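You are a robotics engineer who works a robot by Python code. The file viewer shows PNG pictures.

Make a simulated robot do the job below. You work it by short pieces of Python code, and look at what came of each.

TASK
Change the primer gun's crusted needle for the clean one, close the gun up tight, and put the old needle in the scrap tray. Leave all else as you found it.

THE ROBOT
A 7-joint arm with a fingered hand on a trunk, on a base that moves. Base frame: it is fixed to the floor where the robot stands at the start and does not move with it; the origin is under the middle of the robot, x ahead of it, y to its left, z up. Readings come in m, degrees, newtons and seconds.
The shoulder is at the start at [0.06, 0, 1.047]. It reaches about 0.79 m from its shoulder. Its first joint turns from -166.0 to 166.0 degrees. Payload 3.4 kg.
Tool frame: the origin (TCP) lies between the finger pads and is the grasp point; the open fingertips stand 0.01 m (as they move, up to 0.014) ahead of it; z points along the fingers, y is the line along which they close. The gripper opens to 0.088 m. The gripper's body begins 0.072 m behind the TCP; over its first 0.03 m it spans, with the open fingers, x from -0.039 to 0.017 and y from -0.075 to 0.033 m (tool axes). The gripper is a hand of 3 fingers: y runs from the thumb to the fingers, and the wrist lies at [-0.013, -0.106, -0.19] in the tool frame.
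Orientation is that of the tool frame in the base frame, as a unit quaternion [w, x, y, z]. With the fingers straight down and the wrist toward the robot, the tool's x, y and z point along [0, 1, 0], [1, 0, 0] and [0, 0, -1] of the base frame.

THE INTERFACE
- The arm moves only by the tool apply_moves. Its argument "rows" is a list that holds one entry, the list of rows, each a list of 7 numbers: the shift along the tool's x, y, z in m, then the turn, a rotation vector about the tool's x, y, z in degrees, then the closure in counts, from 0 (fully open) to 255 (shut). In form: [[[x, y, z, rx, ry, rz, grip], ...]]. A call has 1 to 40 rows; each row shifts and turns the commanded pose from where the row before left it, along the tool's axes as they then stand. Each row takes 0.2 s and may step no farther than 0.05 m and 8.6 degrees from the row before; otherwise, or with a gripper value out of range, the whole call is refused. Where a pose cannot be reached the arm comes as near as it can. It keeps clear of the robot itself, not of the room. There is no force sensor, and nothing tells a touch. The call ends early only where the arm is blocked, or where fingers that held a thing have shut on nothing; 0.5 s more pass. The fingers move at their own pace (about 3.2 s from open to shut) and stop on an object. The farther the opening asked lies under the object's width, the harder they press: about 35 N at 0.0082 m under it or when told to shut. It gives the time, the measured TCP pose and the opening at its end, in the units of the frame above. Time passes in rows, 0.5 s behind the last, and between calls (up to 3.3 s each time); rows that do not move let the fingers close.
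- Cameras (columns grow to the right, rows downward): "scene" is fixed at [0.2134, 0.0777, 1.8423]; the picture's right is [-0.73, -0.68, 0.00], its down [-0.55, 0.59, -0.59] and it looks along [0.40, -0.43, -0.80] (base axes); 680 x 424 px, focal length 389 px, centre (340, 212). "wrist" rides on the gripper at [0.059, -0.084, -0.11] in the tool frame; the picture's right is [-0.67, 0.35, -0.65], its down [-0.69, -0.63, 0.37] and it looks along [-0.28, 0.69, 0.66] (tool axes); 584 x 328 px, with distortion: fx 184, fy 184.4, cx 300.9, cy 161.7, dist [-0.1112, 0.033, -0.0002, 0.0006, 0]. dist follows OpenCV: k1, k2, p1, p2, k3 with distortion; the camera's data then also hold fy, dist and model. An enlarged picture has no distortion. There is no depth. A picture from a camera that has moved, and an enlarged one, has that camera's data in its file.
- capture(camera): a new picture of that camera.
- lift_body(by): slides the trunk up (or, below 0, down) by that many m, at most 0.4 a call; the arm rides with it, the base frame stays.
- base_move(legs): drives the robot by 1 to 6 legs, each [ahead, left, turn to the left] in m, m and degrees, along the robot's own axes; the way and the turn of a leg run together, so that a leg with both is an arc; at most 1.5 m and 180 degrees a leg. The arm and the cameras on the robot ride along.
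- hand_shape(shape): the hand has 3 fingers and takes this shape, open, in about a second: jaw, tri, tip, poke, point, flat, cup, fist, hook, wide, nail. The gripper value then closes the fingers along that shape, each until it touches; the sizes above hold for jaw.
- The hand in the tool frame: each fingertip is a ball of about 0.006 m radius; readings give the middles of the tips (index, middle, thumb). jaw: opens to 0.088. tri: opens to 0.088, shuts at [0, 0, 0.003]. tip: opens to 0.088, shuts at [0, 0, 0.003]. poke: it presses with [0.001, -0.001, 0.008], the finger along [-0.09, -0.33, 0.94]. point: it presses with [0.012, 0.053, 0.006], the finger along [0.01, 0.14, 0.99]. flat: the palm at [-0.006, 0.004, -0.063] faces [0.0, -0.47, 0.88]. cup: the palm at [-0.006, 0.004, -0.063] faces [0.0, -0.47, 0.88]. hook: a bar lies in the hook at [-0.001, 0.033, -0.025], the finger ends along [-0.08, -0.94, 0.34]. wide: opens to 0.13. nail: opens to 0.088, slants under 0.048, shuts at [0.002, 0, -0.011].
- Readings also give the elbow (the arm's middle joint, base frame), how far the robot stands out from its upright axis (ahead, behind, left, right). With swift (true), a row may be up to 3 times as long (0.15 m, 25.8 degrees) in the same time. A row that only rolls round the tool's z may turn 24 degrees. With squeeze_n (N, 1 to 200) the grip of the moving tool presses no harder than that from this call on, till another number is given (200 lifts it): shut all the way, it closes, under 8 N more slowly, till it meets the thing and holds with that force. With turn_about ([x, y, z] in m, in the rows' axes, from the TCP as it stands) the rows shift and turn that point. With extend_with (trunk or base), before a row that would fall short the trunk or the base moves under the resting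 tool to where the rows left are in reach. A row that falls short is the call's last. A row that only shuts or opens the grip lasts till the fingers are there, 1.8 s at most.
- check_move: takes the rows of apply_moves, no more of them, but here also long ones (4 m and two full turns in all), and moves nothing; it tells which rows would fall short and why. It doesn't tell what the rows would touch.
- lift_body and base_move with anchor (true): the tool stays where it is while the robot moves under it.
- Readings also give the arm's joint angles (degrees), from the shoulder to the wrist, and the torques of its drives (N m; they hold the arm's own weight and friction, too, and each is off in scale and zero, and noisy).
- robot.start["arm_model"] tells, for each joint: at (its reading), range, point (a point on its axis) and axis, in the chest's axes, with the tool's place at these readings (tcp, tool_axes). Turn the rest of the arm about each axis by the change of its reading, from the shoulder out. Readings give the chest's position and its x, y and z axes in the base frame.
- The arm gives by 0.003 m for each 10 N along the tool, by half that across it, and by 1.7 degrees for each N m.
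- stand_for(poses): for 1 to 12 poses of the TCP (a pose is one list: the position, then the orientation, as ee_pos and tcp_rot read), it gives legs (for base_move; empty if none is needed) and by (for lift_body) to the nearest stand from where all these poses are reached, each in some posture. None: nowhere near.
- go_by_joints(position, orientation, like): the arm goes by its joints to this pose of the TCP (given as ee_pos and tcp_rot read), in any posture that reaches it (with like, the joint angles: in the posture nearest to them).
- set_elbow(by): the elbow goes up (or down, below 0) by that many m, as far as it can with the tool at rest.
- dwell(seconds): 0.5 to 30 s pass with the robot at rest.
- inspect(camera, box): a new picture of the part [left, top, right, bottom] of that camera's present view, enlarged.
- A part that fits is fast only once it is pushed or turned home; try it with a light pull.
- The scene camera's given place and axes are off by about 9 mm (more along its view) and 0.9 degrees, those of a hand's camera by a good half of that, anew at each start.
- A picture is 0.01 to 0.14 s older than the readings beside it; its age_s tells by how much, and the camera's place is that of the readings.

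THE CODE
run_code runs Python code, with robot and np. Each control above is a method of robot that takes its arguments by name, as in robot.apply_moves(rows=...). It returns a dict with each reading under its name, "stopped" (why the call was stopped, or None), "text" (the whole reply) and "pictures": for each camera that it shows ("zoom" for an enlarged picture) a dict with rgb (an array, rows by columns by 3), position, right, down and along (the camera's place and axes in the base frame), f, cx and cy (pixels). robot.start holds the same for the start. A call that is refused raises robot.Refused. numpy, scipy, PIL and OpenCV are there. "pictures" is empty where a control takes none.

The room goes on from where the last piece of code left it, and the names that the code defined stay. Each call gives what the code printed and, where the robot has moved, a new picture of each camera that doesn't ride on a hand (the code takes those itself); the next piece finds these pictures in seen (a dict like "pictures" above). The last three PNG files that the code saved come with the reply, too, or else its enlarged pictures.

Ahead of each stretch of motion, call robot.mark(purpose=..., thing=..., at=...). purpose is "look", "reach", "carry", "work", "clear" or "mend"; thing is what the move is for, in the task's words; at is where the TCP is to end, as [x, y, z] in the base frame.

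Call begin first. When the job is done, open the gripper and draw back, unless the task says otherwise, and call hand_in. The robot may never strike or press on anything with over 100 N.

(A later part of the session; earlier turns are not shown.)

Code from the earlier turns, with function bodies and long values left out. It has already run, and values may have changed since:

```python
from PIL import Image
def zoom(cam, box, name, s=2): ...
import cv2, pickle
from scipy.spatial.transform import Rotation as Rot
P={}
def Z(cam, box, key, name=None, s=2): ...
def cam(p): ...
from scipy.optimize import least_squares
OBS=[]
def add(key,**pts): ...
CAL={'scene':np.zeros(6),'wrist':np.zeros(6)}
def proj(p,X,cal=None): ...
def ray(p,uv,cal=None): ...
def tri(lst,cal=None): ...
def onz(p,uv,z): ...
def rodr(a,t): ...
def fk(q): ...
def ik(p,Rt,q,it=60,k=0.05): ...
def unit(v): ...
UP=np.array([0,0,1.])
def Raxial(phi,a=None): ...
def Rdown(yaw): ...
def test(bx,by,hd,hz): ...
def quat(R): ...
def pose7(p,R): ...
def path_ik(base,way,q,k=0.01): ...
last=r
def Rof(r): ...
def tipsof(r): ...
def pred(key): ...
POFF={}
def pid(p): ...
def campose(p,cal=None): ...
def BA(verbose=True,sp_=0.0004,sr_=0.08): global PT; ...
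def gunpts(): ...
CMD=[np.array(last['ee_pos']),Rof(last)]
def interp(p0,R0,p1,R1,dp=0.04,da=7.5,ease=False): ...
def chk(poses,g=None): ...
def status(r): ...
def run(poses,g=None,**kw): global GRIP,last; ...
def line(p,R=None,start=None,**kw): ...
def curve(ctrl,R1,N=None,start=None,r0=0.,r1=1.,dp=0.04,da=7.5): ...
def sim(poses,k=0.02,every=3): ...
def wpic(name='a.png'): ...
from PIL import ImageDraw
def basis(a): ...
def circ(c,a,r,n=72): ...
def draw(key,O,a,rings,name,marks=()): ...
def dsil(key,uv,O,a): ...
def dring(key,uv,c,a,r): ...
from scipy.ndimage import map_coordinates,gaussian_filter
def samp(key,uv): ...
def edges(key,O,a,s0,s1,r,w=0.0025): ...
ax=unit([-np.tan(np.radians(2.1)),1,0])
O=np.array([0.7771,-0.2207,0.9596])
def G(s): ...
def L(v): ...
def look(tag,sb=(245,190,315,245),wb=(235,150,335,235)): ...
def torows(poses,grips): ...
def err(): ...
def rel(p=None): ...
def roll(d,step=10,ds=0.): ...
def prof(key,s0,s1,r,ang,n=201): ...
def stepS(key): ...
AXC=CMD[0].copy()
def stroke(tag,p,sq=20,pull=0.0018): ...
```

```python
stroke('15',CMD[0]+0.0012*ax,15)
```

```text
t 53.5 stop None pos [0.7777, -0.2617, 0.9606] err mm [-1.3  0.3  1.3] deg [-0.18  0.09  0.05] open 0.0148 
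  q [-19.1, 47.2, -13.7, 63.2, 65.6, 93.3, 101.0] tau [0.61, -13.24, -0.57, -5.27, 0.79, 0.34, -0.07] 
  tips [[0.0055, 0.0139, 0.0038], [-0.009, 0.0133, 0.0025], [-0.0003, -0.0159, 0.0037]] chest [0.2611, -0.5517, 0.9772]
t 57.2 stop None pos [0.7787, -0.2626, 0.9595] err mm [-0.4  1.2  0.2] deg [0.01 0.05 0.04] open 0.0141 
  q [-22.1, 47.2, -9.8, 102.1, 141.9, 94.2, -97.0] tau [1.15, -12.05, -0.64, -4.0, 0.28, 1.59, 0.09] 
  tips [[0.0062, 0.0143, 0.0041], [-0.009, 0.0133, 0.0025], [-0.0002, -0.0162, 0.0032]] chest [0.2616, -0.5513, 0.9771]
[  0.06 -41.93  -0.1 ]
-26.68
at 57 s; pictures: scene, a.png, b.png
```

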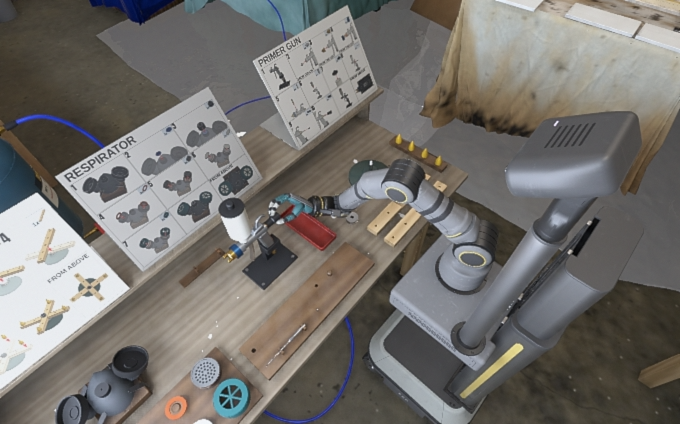

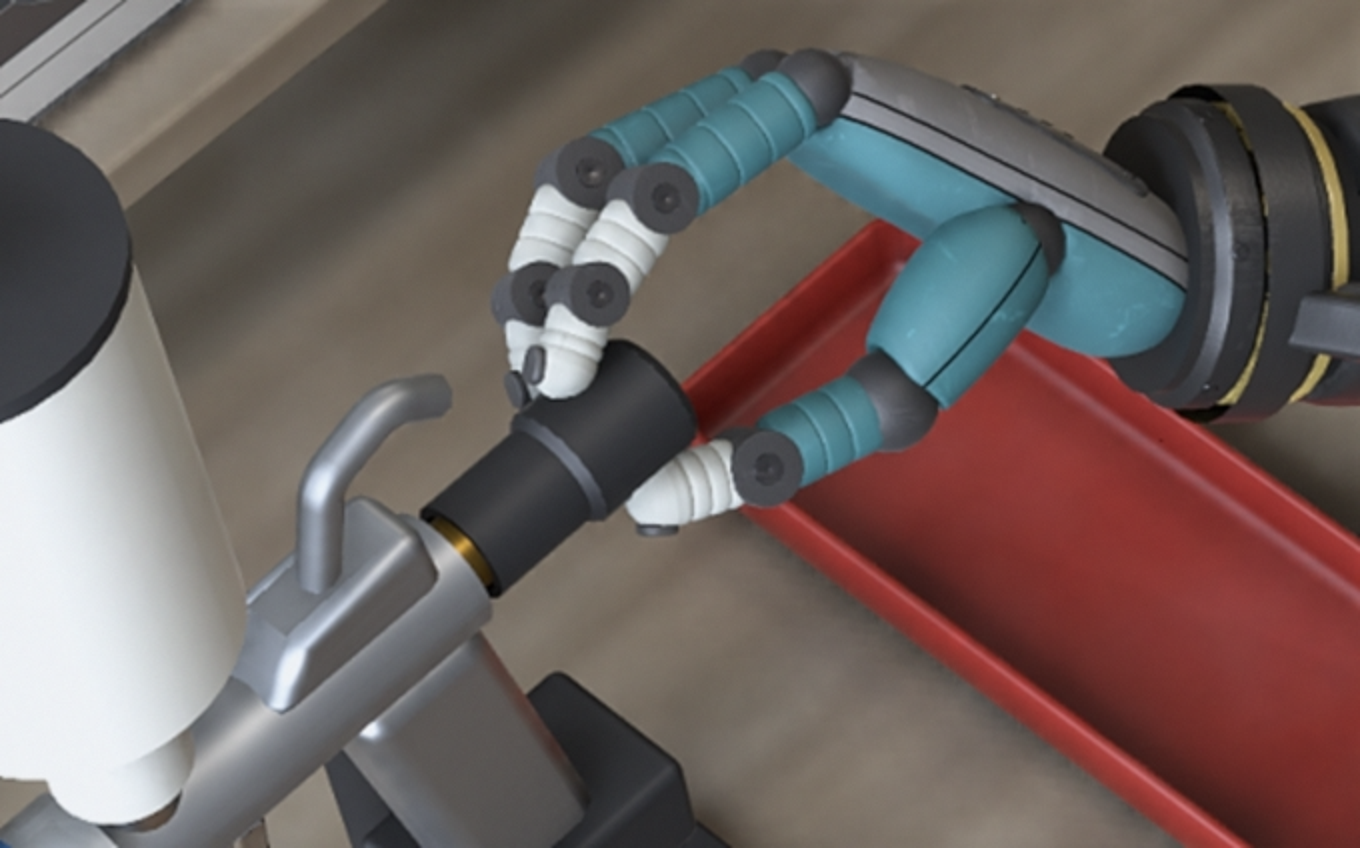

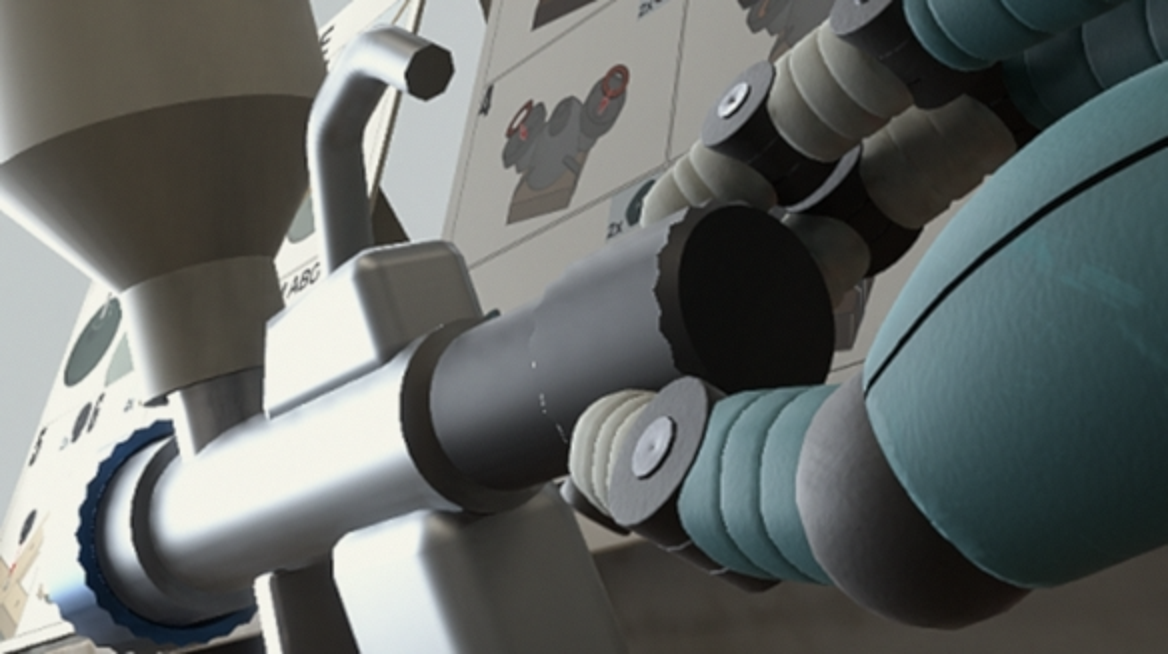

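```python
prev=stepS('s15')
for k in (16,17):
    stroke(str(k),CMD[0]+0.00135*ax,15)
    s=stepS('s%d'%k);d=prev-s;prev=s
    if not 0.36<d<0.54: break
```

```text
t 62.9 stop None pos [0.7788, -0.2621, 0.96] err mm [-0.3  0.4  0.7] deg [-0.3  -0.09 -0.09] open 0.0166 
  q [-18.5, 46.9, -12.6, 63.4, 64.7, 92.8, 101.1] tau [0.35, -12.33, -0.42, -4.66, 0.4, 0.57, -0.06] 
  tips [[0.0051, 0.0153, 0.0026], [-0.009, 0.0133, 0.0025], [-0.0002, -0.0162, 0.0032]] chest [0.2613, -0.5517, 0.9773]
t 66.7 stop None pos [0.7785, -0.2626, 0.9596] err mm [-0.6  1.7  0.3] deg [-0.1   0.15  0.  ] open 0.0157 
  q [-21.0, 47.0, -8.4, 102.3, 141.2, 93.6, -97.6] tau [1.33, -11.7, -0.88, -3.57, 0.35, 0.6, 0.03] 
  tips [[0.0051, 0.0153, 0.0026], [-0.01, 0.0131, 0.0034], [-0.0005, -0.0149, 0.0033]] chest [0.261, -0.5516, 0.9771]
[ -0.14 -41.92   0.  ]
-27.12
t 73.3 stop None pos [0.7788, -0.2617, 0.9601] err mm [-0.3  1.2  0.8] deg [0.01 0.25 0.16] open 0.0163 
  q [-16.7, 47.0, -9.5, 63.0, 63.0, 92.1, 101.7] tau [-0.45, -13.61, 0.06, -5.4, 1.03, 0.14, -0.04] 
  tips [[0.0045, 0.0154, 0.0042], [-0.0095, 0.0134, 0.003], [-0.0001, -0.0145, 0.0016]] chest [0.2621, -0.5525, 0.9761]
t 77.1 stop None pos [0.7793, -0.2624, 0.96] err mm [0.2 2.3 0.7] deg [0.08 0.05 0.19] open 0.0157 
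  q [-20.2, 46.9, -7.5, 102.1, 140.5, 93.3, -97.9] tau [0.15, -11.71, 0.28, -4.25, 0.17, 1.2, 0.02] 
  tips [[0.0038, 0.0138, 0.0024], [-0.0091, 0.0123, 0.0033], [0.0008, -0.0159, 0.0013]] chest [0.2623, -0.5522, 0.9762]
[  0.67 -41.75   0.4 ]
-27.55
at 77 s; pictures: scene, a.png, b.png
```

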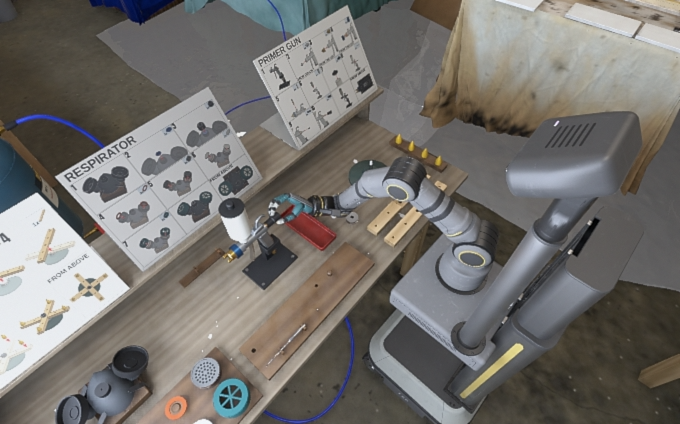

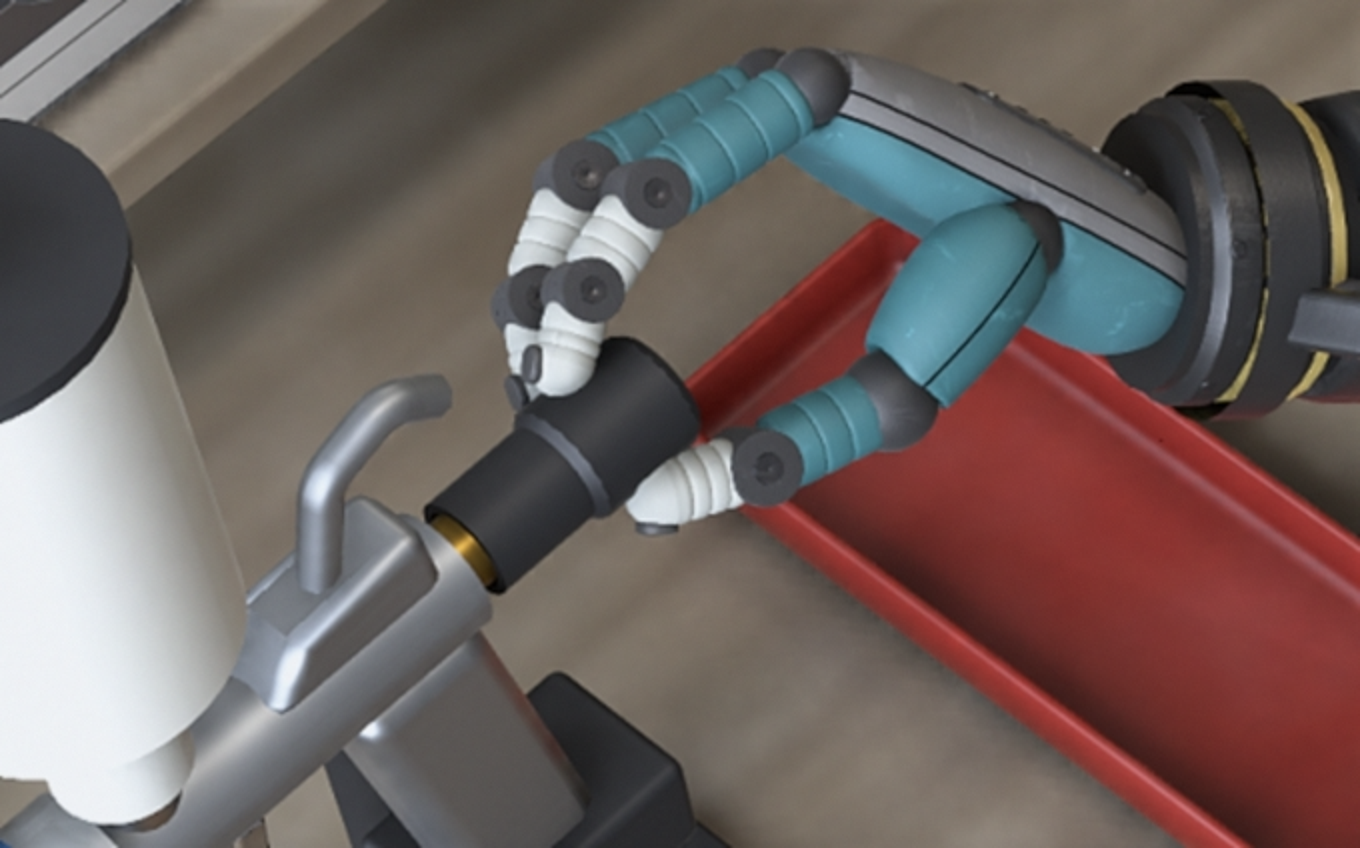

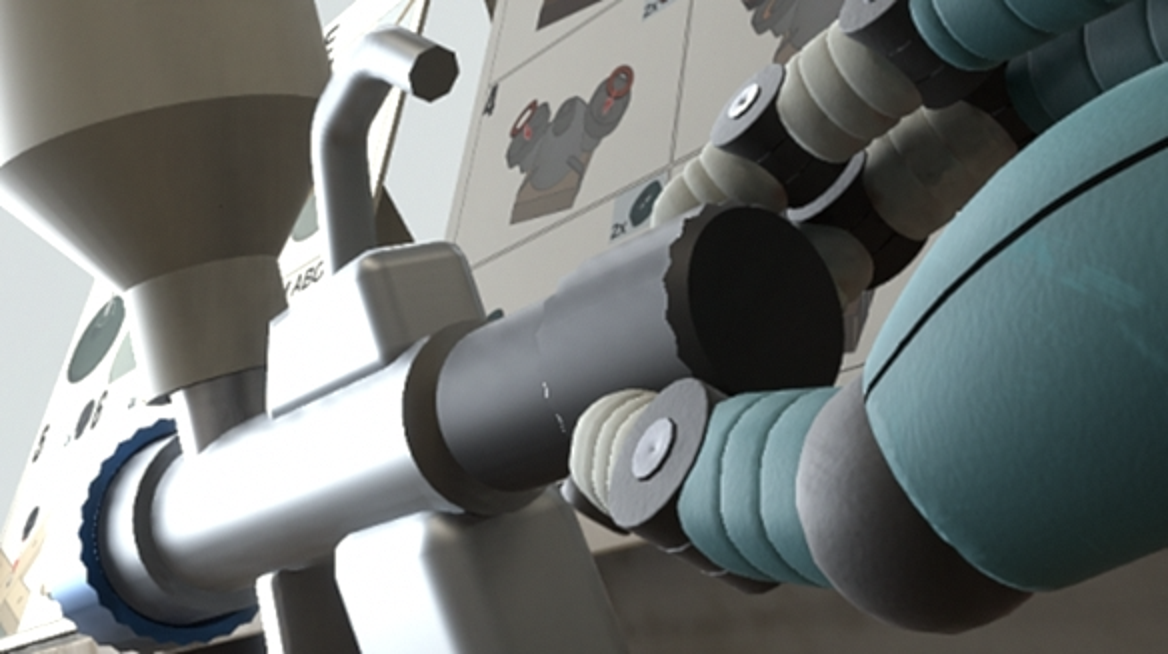

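```python
for k in (18,19,20):
    stroke(str(k),CMD[0]+(0.0007 if k==18 else 0.00155)*ax,15,0.002)
    s=stepS('s%d'%k);d=prev-s;prev=s
    if not 0.36<d<0.54: break
```

```text
t 82.6 stop None pos [0.7798, -0.2617, 0.9605] err mm [0.7 2.3 1.2] deg [-0.22  0.07  0.22] open 0.0166 
  q [-16.5, 46.7, -9.2, 63.0, 62.6, 92.0, 101.9] tau [1.13, -13.06, -0.58, -5.14, 0.6, 0.18, -0.05] 
  tips [[0.0062, 0.0152, 0.0037], [-0.0085, 0.0146, 0.0029], [0.0008, -0.0159, 0.0013]] chest [0.262, -0.5522, 0.976]
t 86.3 stop None pos [0.7778, -0.2622, 0.9599] err mm [-1.4  3.8  0.6] deg [0.18 0.31 0.23] open 0.0164 
  q [-18.2, 46.9, -5.2, 102.0, 139.3, 92.6, -98.7] tau [1.25, -12.48, -0.11, -4.8, 0.61, 1.4, 0.07] 
  tips [[0.0057, 0.0136, 0.0042], [-0.009, 0.0131, 0.0031], [0.0, -0.0153, 0.0032]] chest [0.262, -0.5523, 0.9769]
[ -0.82 -41.5    0.3 ]
-27.99
t 91.8 stop None pos [0.7789, -0.2623, 0.9605] err mm [-0.2  2.2  1.2] deg [-0.14  0.25  0.2 ] open 0.0143 
  q [-15.5, 46.9, -7.4, 62.8, 61.5, 91.5, 102.1] tau [0.58, -13.16, -0.17, -5.09, 0.74, 0.14, -0.07] 
  tips [[0.0052, 0.0153, 0.0043], [-0.009, 0.0131, 0.0031], [0.0, -0.0153, 0.0032]] chest [0.2618, -0.5526, 0.9767]
t 95.6 stop None pos [0.7786, -0.2626, 0.9602] err mm [-0.6  3.9  0.9] deg [0.09 0.02 0.  ] open 0.0134 
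  q [-16.4, 46.9, -3.2, 102.1, 138.3, 92.1, -99.9] tau [1.44, -12.28, -0.09, -4.33, 0.53, 1.33, 0.14] 
  tips [[0.0052, 0.0153, 0.0043], [-0.0104, 0.013, 0.0033], [0.0, -0.0153, 0.0032]] chest [0.262, -0.5522, 0.9774]
[ -0.04 -41.93   0.6 ]
-28.43
t 101.8 stop None pos [0.7785, -0.2611, 0.96] err mm [-0.7  3.8  0.7] deg [-0.1   0.07  0.02] open 0.0178 
  q [-14.7, 46.6, -5.9, 63.3, 60.6, 90.7, 102.1] tau [1.83, -12.8, -0.53, -5.8, 0.7, 0.26, -0.04] 
  tips [[0.0062, 0.0144, 0.0027], [-0.0089, 0.0135, 0.0028], [-0.0003, -0.0159, 0.0014]] chest [0.2618, -0.5524, 0.9772]
t 105.6 stop None pos [0.7782, -0.2646, 0.9591] err mm [-1.   2.3 -0.2] deg [0.19 0.13 0.04] open 0.0174 
  q [-15.0, 46.7, -1.7, 102.2, 137.4, 91.6, -100.3] tau [0.81, -11.06, 0.35, -4.15, 0.3, 0.76, -0.01] 
  tips [[0.0065, 0.0148, 0.0046], [-0.0102, 0.0131, 0.0033], [-0.0003, -0.0159, 0.0014]] chest [0.2617, -0.5526, 0.977]
[ -0.51 -43.91  -0.5 ]
-31.97
at 106 s; pictures: scene, a.png, b.png
```

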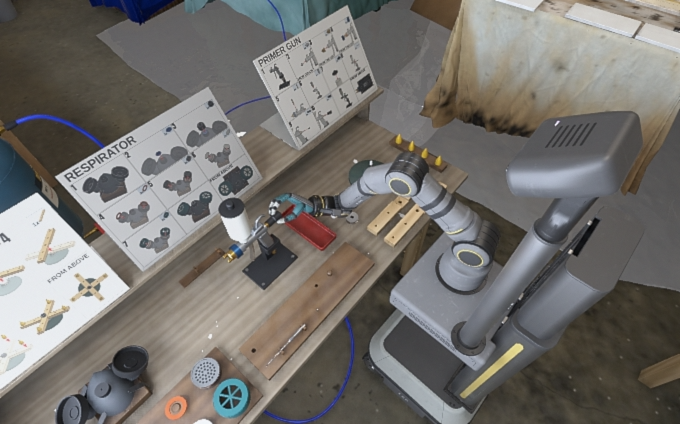

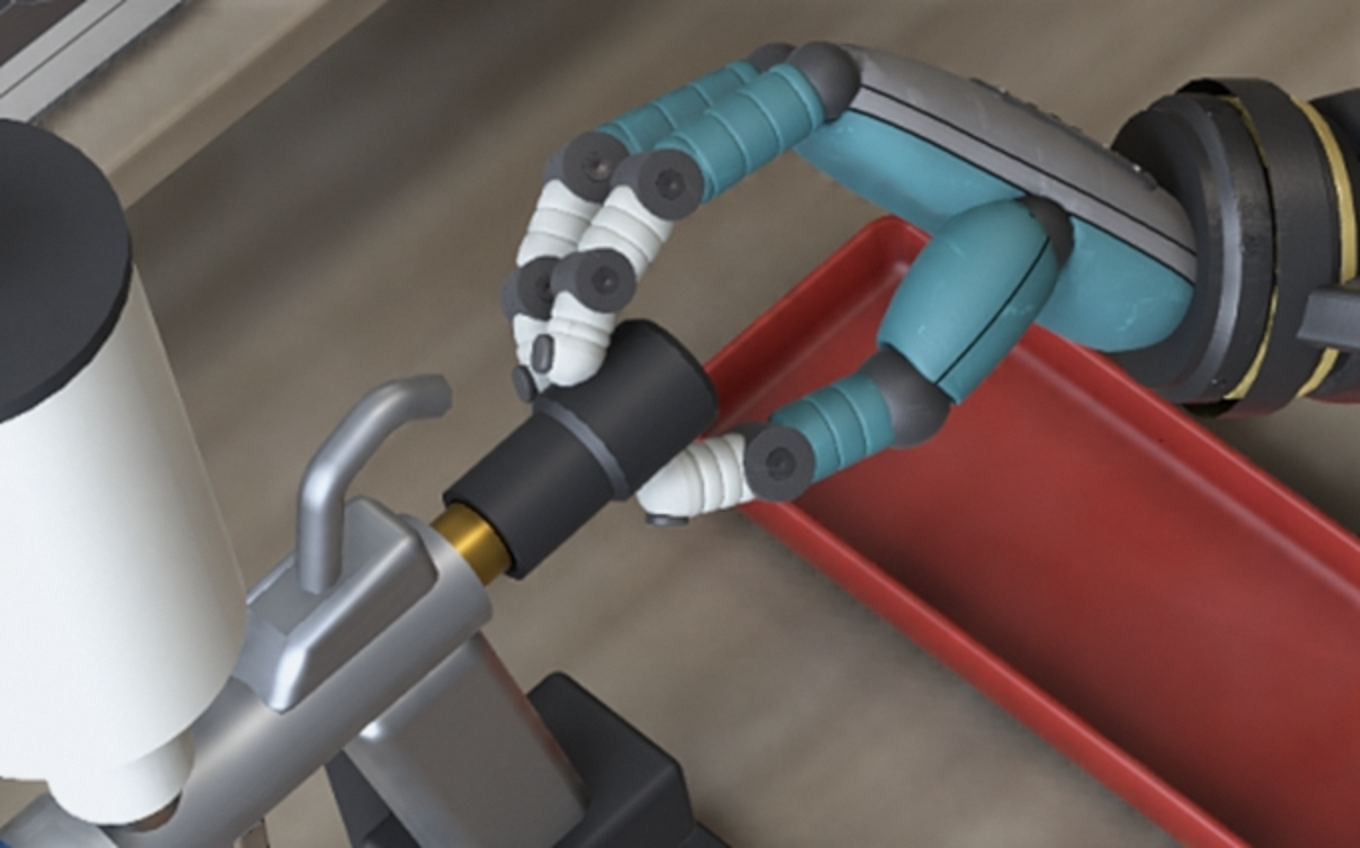

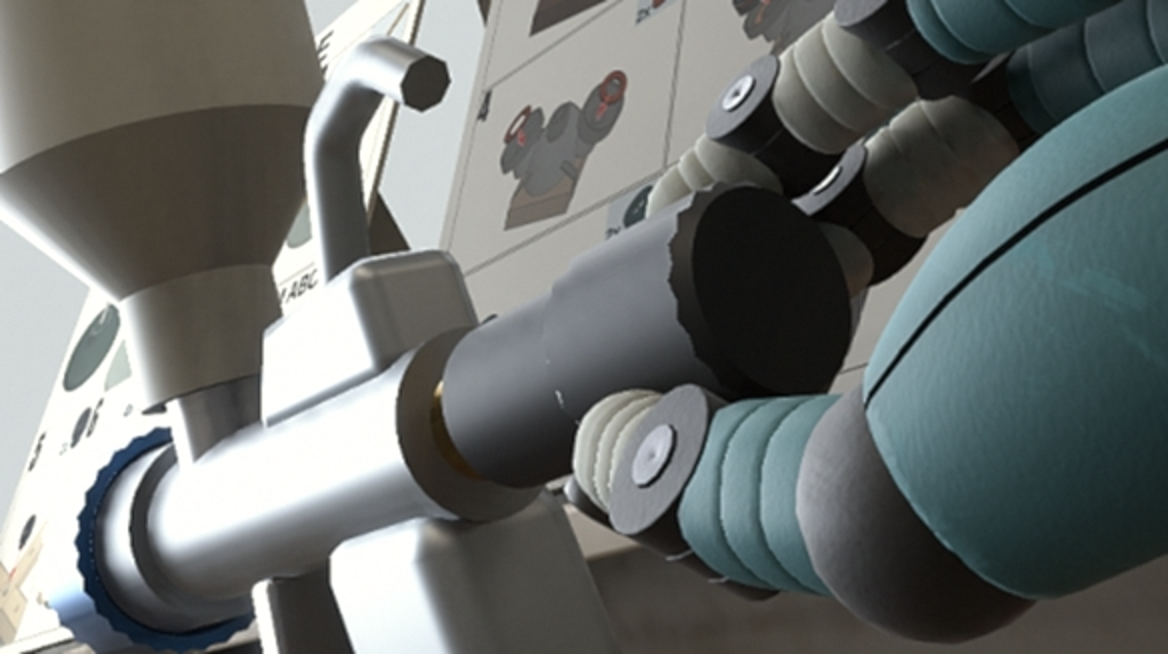

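```python
AXC=CMD[0].copy()
robot.mark(purpose='carry',thing="primer gun's rear knob",at=[0.6155,-0.302,0.812])
p=CMD[0].copy()
r=run([(p-ax*d,CMD[1]) for d in (0.003,0.008,0.015,0.024,0.034,0.044,0.052)]);print(rel())
look('21',sb=(250,180,320,240),wb=(215,150,335,240))
```

```text
t 107.4 stop None pos [0.7809, -0.3158, 0.9603] err mm [-0.2  3.1  1. ] deg [0.26 0.31 0.01] open 0.0174 
  q [-10.1, 45.9, -4.5, 104.1, 132.8, 96.1, -97.4] tau [0.82, -10.66, -0.28, -3.98, 0.22, 0.76, 0.05] 
  tips [[0.0065, 0.0148, 0.0046], [-0.0102, 0.0131, 0.0033], [-0.0003, -0.0159, 0.0014]] chest [0.2617, -0.5527, 0.977]
[  0.31 -95.18   0.7 ]
at 107 s; pictures: scene, a.png, b.png
```

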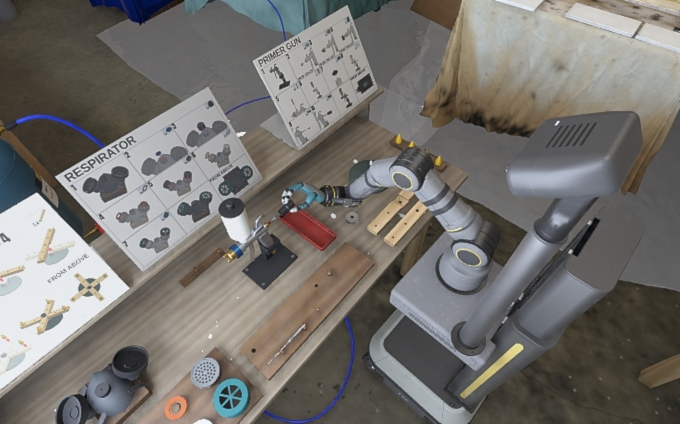

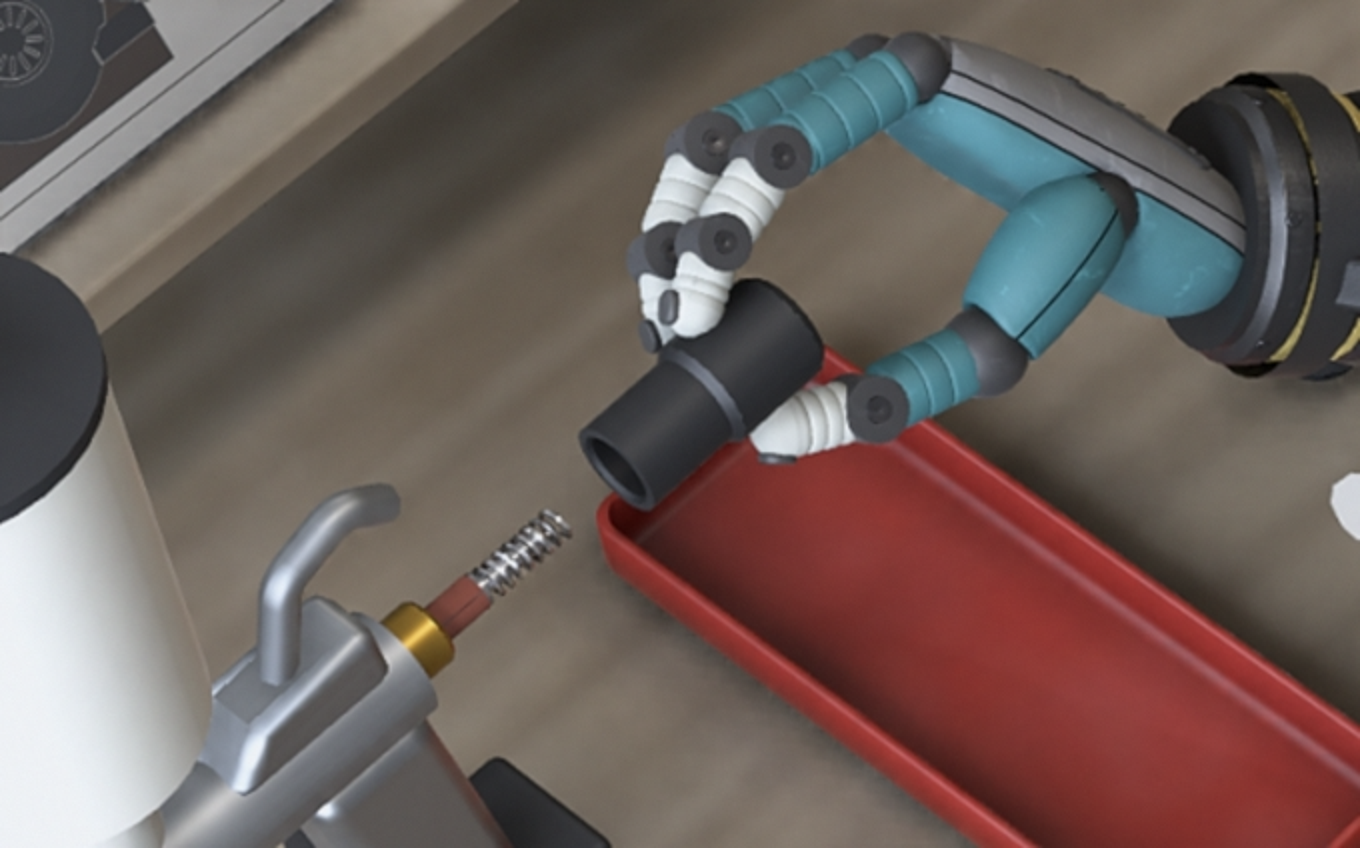

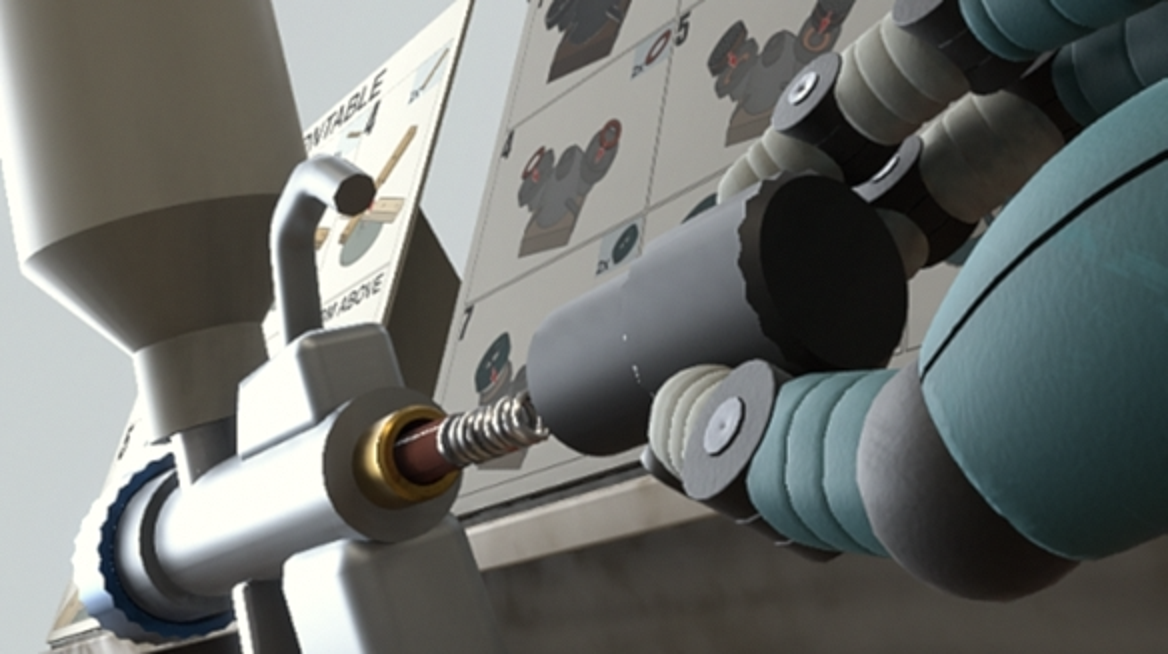

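```python
def contour(key,c,a,model,cal=None):
    o,_=campose(P[key],cal);X=[];Tn=[]
    v=o-c;v=v-a*(v@a);D=np.linalg.norm(v);v/=D;n=np.cross(a,v)
    for m in model:
        if m[0]=='cyl':
            _,s0,s1,r=m[:4];N=m[4] if len(m)>4 else 8
            for sg in(-1,1):
                w=v*r/D+sg*n*np.sqrt(1-(r/D)**2)
                X.append(c+np.linspace(s0,s1,N)[:,None]*a+r*w);Tn.append(np.tile(a,(N,1)))
        else:
            _,s,r,face=m[:4]   # face: +1/-1 direction of the flat face at this ring
            full=((o-c-s*a)@a)*face>0
            t=np.linspace(-np.pi,np.pi,24,endpoint=False) if full else np.linspace(-1.35,1.35,12)
            X.append(c+s*a+r*(np.cos(t)[:,None]*v+np.sin(t)[:,None]*n));Tn.append(-np.sin(t)[:,None]*v+np.cos(t)[:,None]*n)
    X=np.concatenate(X);Tn=np.concatenate(Tn);uv=proj(key,X,cal);d=proj(key,X+1e-4*Tn,cal)-uv;d/=np.linalg.norm(d,axis=1)[:,None]
    return uv,np.c_[-d[:,1],d[:,0]]
def search(key,uv,nr,w,gmin=1.2):
    t=np.arange(-w,w+.01,0.25);tg=np.c_[nr[:,1],-nr[:,0]]
    I=sum(samp(key,uv[:,None]+t[None,:,None]*nr[:,None]+k*tg[:,None]) for k in(-2,0,2))/3
    g=np.linalg.norm(gaussian_filter(np.gradient(I,0.25,axis=1),(0,3,0)),axis=2)
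    i=np.argmax(np.sqrt(g)*np.exp(-0.5*(t/w)**2),axis=1)
    for _ in range(6):
        ar=np.arange(len(i));i=np.clip(i,1,len(t)-2);i=i+np.argmax(np.stack([g[ar,i-1],g[ar,i],g[ar,i+1]]),0)-1
    H,W=P[key]['rgb'].shape[:2];s=P[key]['s']
    ok=(g[np.arange(len(i)),i]>gmin)&(i>0)&(i<len(t)-1)&(uv[:,0]>5)&(uv[:,1]>5)&(uv[:,0]<W*s-5)&(uv[:,1]<H*s-5)
    return uv+t[i][:,None]*nr,ok
def edgefit(fun,sig,ws=(14,9,6,4,3),extra=None):
    # fun(x)-> list of (key,c,a,model,cal)
    sig=np.array(sig);x=np.zeros(len(sig))
    for w in ws:
        T=[]
        for it in fun(x):
            uv,nr=contour(*it);e,ok=search(it[0],uv,nr,w);T.append((e,nr,ok))
        def res(x): return np.concatenate([((contour(*it)[0]-e)*nr).sum(1)[ok] for it,(e,nr,ok) in zip(fun(x),T)])
        def f(x):
            r=res(x);fs=max(w/3,1);r=np.sign(r)*fs*np.sqrt(np.log1p((r/fs)**2))/2
            return np.r_[r,x/sig,extra(x) if extra else []]
        s=least_squares(f,x,x_scale=sig);x=s.x
    r=res(x);print('  fit inliers',int((abs(r)<1.5).sum()),'/',sum(len(t[2]) for t in T),'sd',np.sqrt(np.diag(np.linalg.inv(s.jac.T@s.jac))))
    return x
def fitobj(keys,c,a,model,ws=(14,9,6,4,3),sig=(0.004,0.004,0.004,0.08,0.08)):
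    e1,e2=basis(a);g=lambda x:(c+x[:3],unit(a+x[3]*e1+x[4]*e2))
    return g(edgefit(lambda x:[(k,*g(x),model,None) for k in keys],sig,ws))
def fitcam(keys,objs,ws=(14,9,6,4,3)):
    d=pid(P[keys[0]]);x0=POFF.get(d,np.zeros(6));mk=lambda x:{**CAL,d:x0+x}
    lm=[o for o in OBS if P[o[0]]['cam']=='wrist' and pid(P[o[0]])==d and o[1] in PT]
    ex=(lambda x:np.concatenate([(proj(k,PT[n],mk(x))-uv)/(0.0003*P[k]['f']*P[k]['s']/np.linalg.norm(PT[n]-P[k]['position'])) for k,n,uv in lm])) if lm else None
    x=edgefit(lambda x:[(k,c,a,m,mk(x)) for k in keys for c,a,m in objs],[0.001]*3+[0.003]*3,ws,ex);POFF[d]=x0+x;print('  poff',POFF[d])
def show(key,objs,name,marks=()):
    p=P[key];im=Image.fromarray(p['rgb']);im=im.resize((im.width*p['s'],im.height*p['s']),Image.BICUBIC);d=ImageDraw.Draw(im)
    for (c,a,m),col in zip(objs,[(0,255,0),(255,255,0),(0,255,255),(255,0,255)]):
        for u,v in contour(key,c,a,m)[0]: d.ellipse([u-1.6,v-1.6,u+1,v+1],fill=col)
    for X in marks:
        u,v=proj(key,X);d.line([u-6,v,u+6,v],fill=(255,0,255));d.line([u,v-6,u,v+6],fill=(255,0,255))
    im.save(name)
def rawuv(camn,X):
    p=robot.capture(camera=camn)['pictures'][camn];p['cam']=camn;o,R=campose(p);q=(np.atleast_2d(X)-o)@R
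    if camn=='scene': return np.c_[p['f']*q[:,0]/q[:,2]+p['cx'],p['f']*q[:,1]/q[:,2]+p['cy']]
    uv=cv2.projectPoints(q,np.zeros(3),np.zeros(3),np.array([[p['f'],0,p['cx']],[0,p['fy'],p['cy']],[0,0,1]]),p['dist'])[0][:,0];uv[(q[:,2]<0.02)|(np.hypot(q[:,0],q[:,1])>2.2*q[:,2])]=-999;return uv
def ZX(camn,X,key,hw=30,name=None,uv=None):
    u,v=rawuv(camn,X)[0] if uv is None else uv;W,H=(680,424) if camn=='scene' else (584,328);hh=hw*H/W
    u=np.clip(u,hw,W-hw);v=np.clip(v,hh,H-hh)
    r=robot.inspect(camera=camn,box=[int(round(t)) for t in(u-hw,v-hh,u+hw,v+hh)]);p=r['pictures']['zoom'];p['s']=2;p['cam']=camn;p['r']=last;p['cmd']=(CMD[0].copy(),CMD[1].copy());P[key]=p
    if name: show(key,[],name)
    return p
def s_on(key,uv,c=None,a=None):
    c=O if c is None else c;a=ax if a is None else a
    o,d=ray(key,uv);n=unit(np.cross(d,a));m=np.cross(n,d);return round(1000*((o-c)@m)/(a@m),2),round(1000*(o-c)@n,2)
ZX('scene',G(-0.025),'s21z',18,'a.png')
GUN=[('ring',0,0.012,-1),('cyl',-0.007,-0.002,0.007,3),('ring',0.079,0.0155,-1),('cyl',0.082,0.09,0.0155,3),('ring',0.095,0.0192,-1),('ring',0.11,0.0192,1),('cyl',0.097,0.108,0.0192,3)]
fitcam(['w21'],[(O,ax,GUN)])
KNOB=[('cyl',-0.021,-0.002,0.0103),('cyl',-0.045,-0.026,0.0124),('ring',0,0.0103,1),('ring',-0.048,0.0108,-1),('ring',-0.0465,0.0124,-1)]
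kc,ka=fitobj(['s21','w21'],G(-0.0605),unit(ax-0.03*UP),KNOB);print(rel(kc),ka)
show('s21',[(O,ax,GUN),(kc,ka,KNOB)],'b.png');show('w21',[(O,ax,GUN),(kc,ka,KNOB)],'c.png')
```

```text
fit inliers 52 / 102 sd [0.0004 0.0005 0.0008 0.0021 0.0019 0.0023]
  poff [-0.0002  0.0002  0.0002 -0.0006  0.0007 -0.0009]
  fit inliers 57 / 172 sd [0.0001 0.0001 0.0001 0.0039 0.0034]
[ -0.62 -60.06   0.64] [-0.0554  0.9977 -0.0388]
at 107 s; pictures: a.png, b.png, c.png
```

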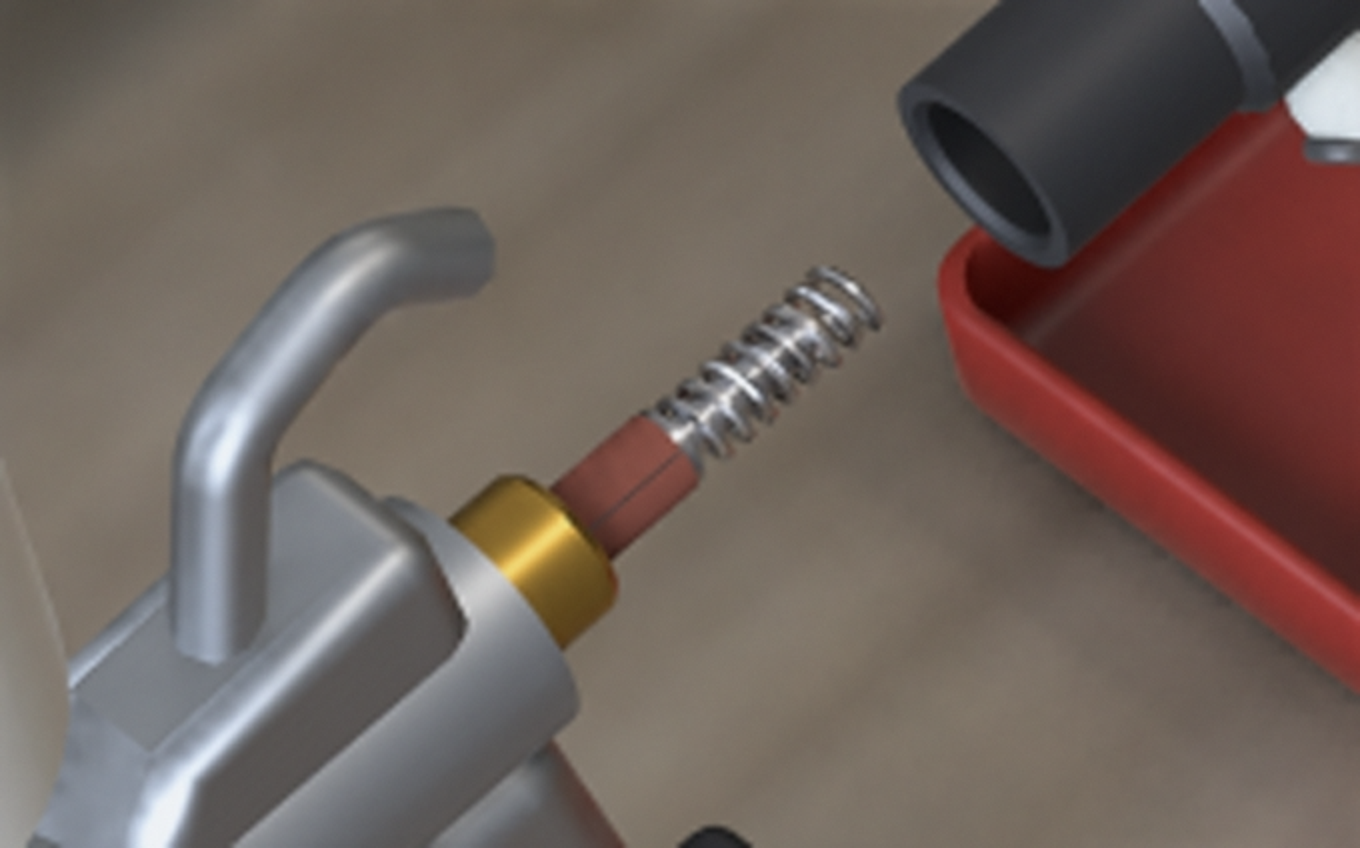

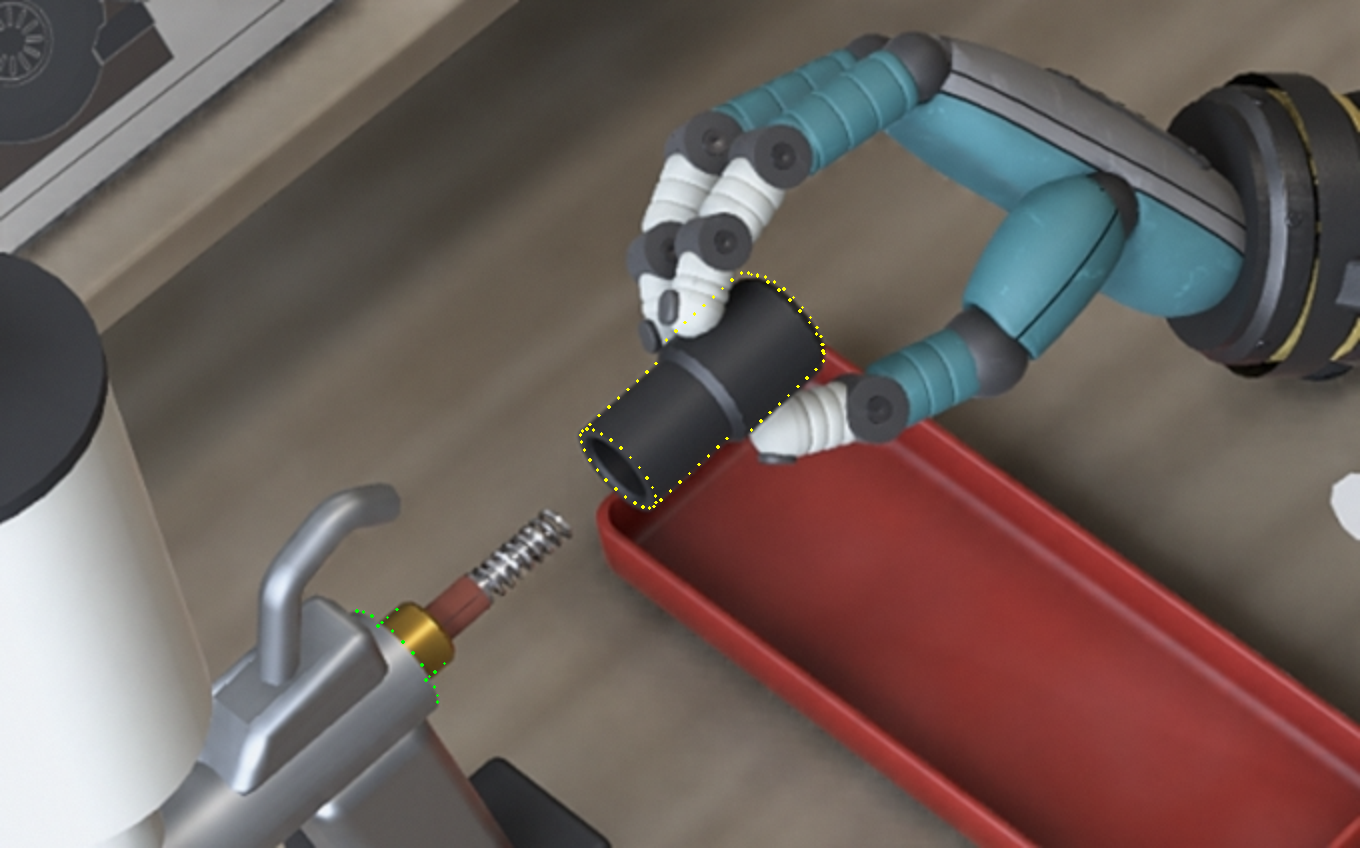

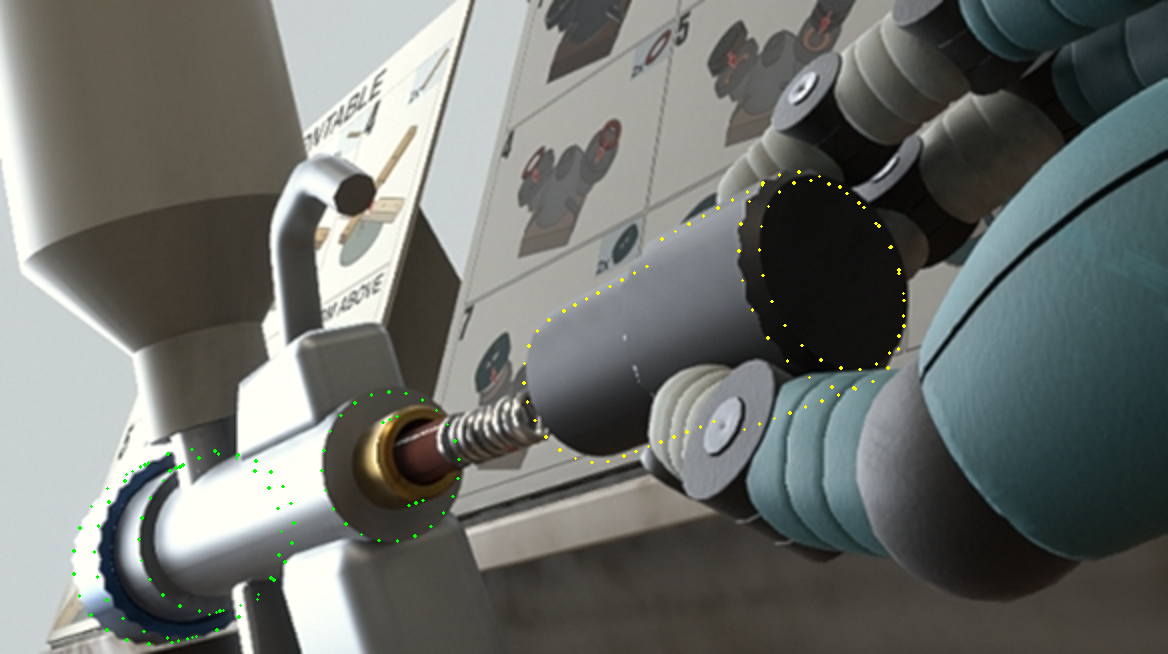

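```python
def KN(x): return [('cyl',-0.021,-0.002,0.0099+x[0]),('cyl',-0.045,-0.026,0.012+x[1]),('ring',0,0.0098+x[0],1),('ring',-0.0478+x[2],0.0104+x[3],-1)]
e1,e2=basis(ka)
x=edgefit(lambda x:[(k,kc+x[:3],unit(ka+x[3]*e1+x[4]*e2),KN(x[5:]),None) for k in('s21','w21')],[0.002]*3+[0.05]*2+[0.0005]*4,ws=(8,6,4,3))
kc,ka,KNOB=kc+x[:3],unit(ka+x[3]*e1+x[4]*e2),KN(x[5:]);print(x,rel(kc),ka)
show('s21',[(kc,ka,KNOB)],'b.png');show('w21',[(kc,ka,KNOB)],'c.png')
for n,uv in dict(boss_end=(572,527),red_end=(670,446),spring_start=(682,436),spring_end=(850,296)).items(): print(n,s_on('s21z',uv))
for k in('s21z','w21'):
    for nm,a_,b_,rr in[('boss',-0.006,-0.003,0.007),('red',-0.017,-0.012,0.004),('spring',-0.036,-0.024,0.0036)]:
        n,off,rad,g=edges(k,O,ax,a_,b_,rr,0.0015);print(k,nm,n.round(2),'off',round(off*1e3,2),'r',round(rad*1e3,2),round(g,1))
# mount
ks=[k for k in P if P[k]['cam']=='wrist' and 'r' in P[k]]
for k in ks: campose(P[k])
MT=np.mean([Rof(P[k]['r']).T@(P[k]['position']-P[k]['r']['ee_pos']) for k in ks],0);MR=Rot.from_matrix([Rof(P[k]['r']).T@P[k]['R'] for k in ks]).mean().as_matrix();print(len(ks),MT,MR.T)
def toolpose(key):
    o,R=campose(P[key]);c=CAL['wrist'];Rt=R@(MR@Rot.from_rotvec(c[3:]).as_matrix()).T
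    return o-Rt@(MT+MR@c[:3]),Rt
tp,tR=toolpose('w21');print('tool',rel(tp),tp-CMD[0],np.degrees(Rot.from_matrix(tR@CMD[1].T).as_rotvec()))
hk_c=tR.T@(kc-tp);hk_a=tR.T@ka;print('knob in hand',hk_c,hk_a)
```

```text
fit inliers 75 / 136 sd [0.0001 0.0001 0.0001 0.0057 0.0039 0.0001 0.0001 0.0002 0.0001]
[ 0.0002  0.0004 -0.0001  0.0268  0.0112  0.0006 -0.0001 -0.0003  0.0001] [ -0.38 -59.63   0.57] [-0.0287  0.9992 -0.0276]
boss_end (np.float64(-10.65), np.float64(0.09))
red_end (np.float64(-22.04), np.float64(-0.1))
spring_start (np.float64(-23.45), np.float64(-0.12))
spring_end (np.float64(-43.33), np.float64(-0.37))
s21z boss [0.84 0.03 0.53] off 0.0 r 7.48 4.0
s21z red [0.84 0.03 0.53] off -0.22 r 4.14 3.8
s21z spring [0.84 0.03 0.53] off 0.64 r 2.74 1.0
w21 boss [-0.07 -0.    1.  ] off 0.33 r 7.54 1.8
w21 red [-0.07 -0.    1.  ] off -0.7 r 4.04 1.6
w21 spring [-0.07 -0.    1.  ] off -0.6 r 3.81 2.2
21 [ 0.0591 -0.0837 -0.1098] [[-0.6696  0.3486 -0.6559]
 [-0.6856 -0.6296  0.3653]
 [-0.2856  0.6943  0.6606]]
tool [  0.37 -95.73   1.15] [-0.0002  0.0025  0.0014] [0.2077 0.1672 0.0454]
knob in hand [-0.0001 -0.001   0.0361] [-0.0296 -0.0134  0.9995]
at 107 s; pictures: b.png, c.png
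```

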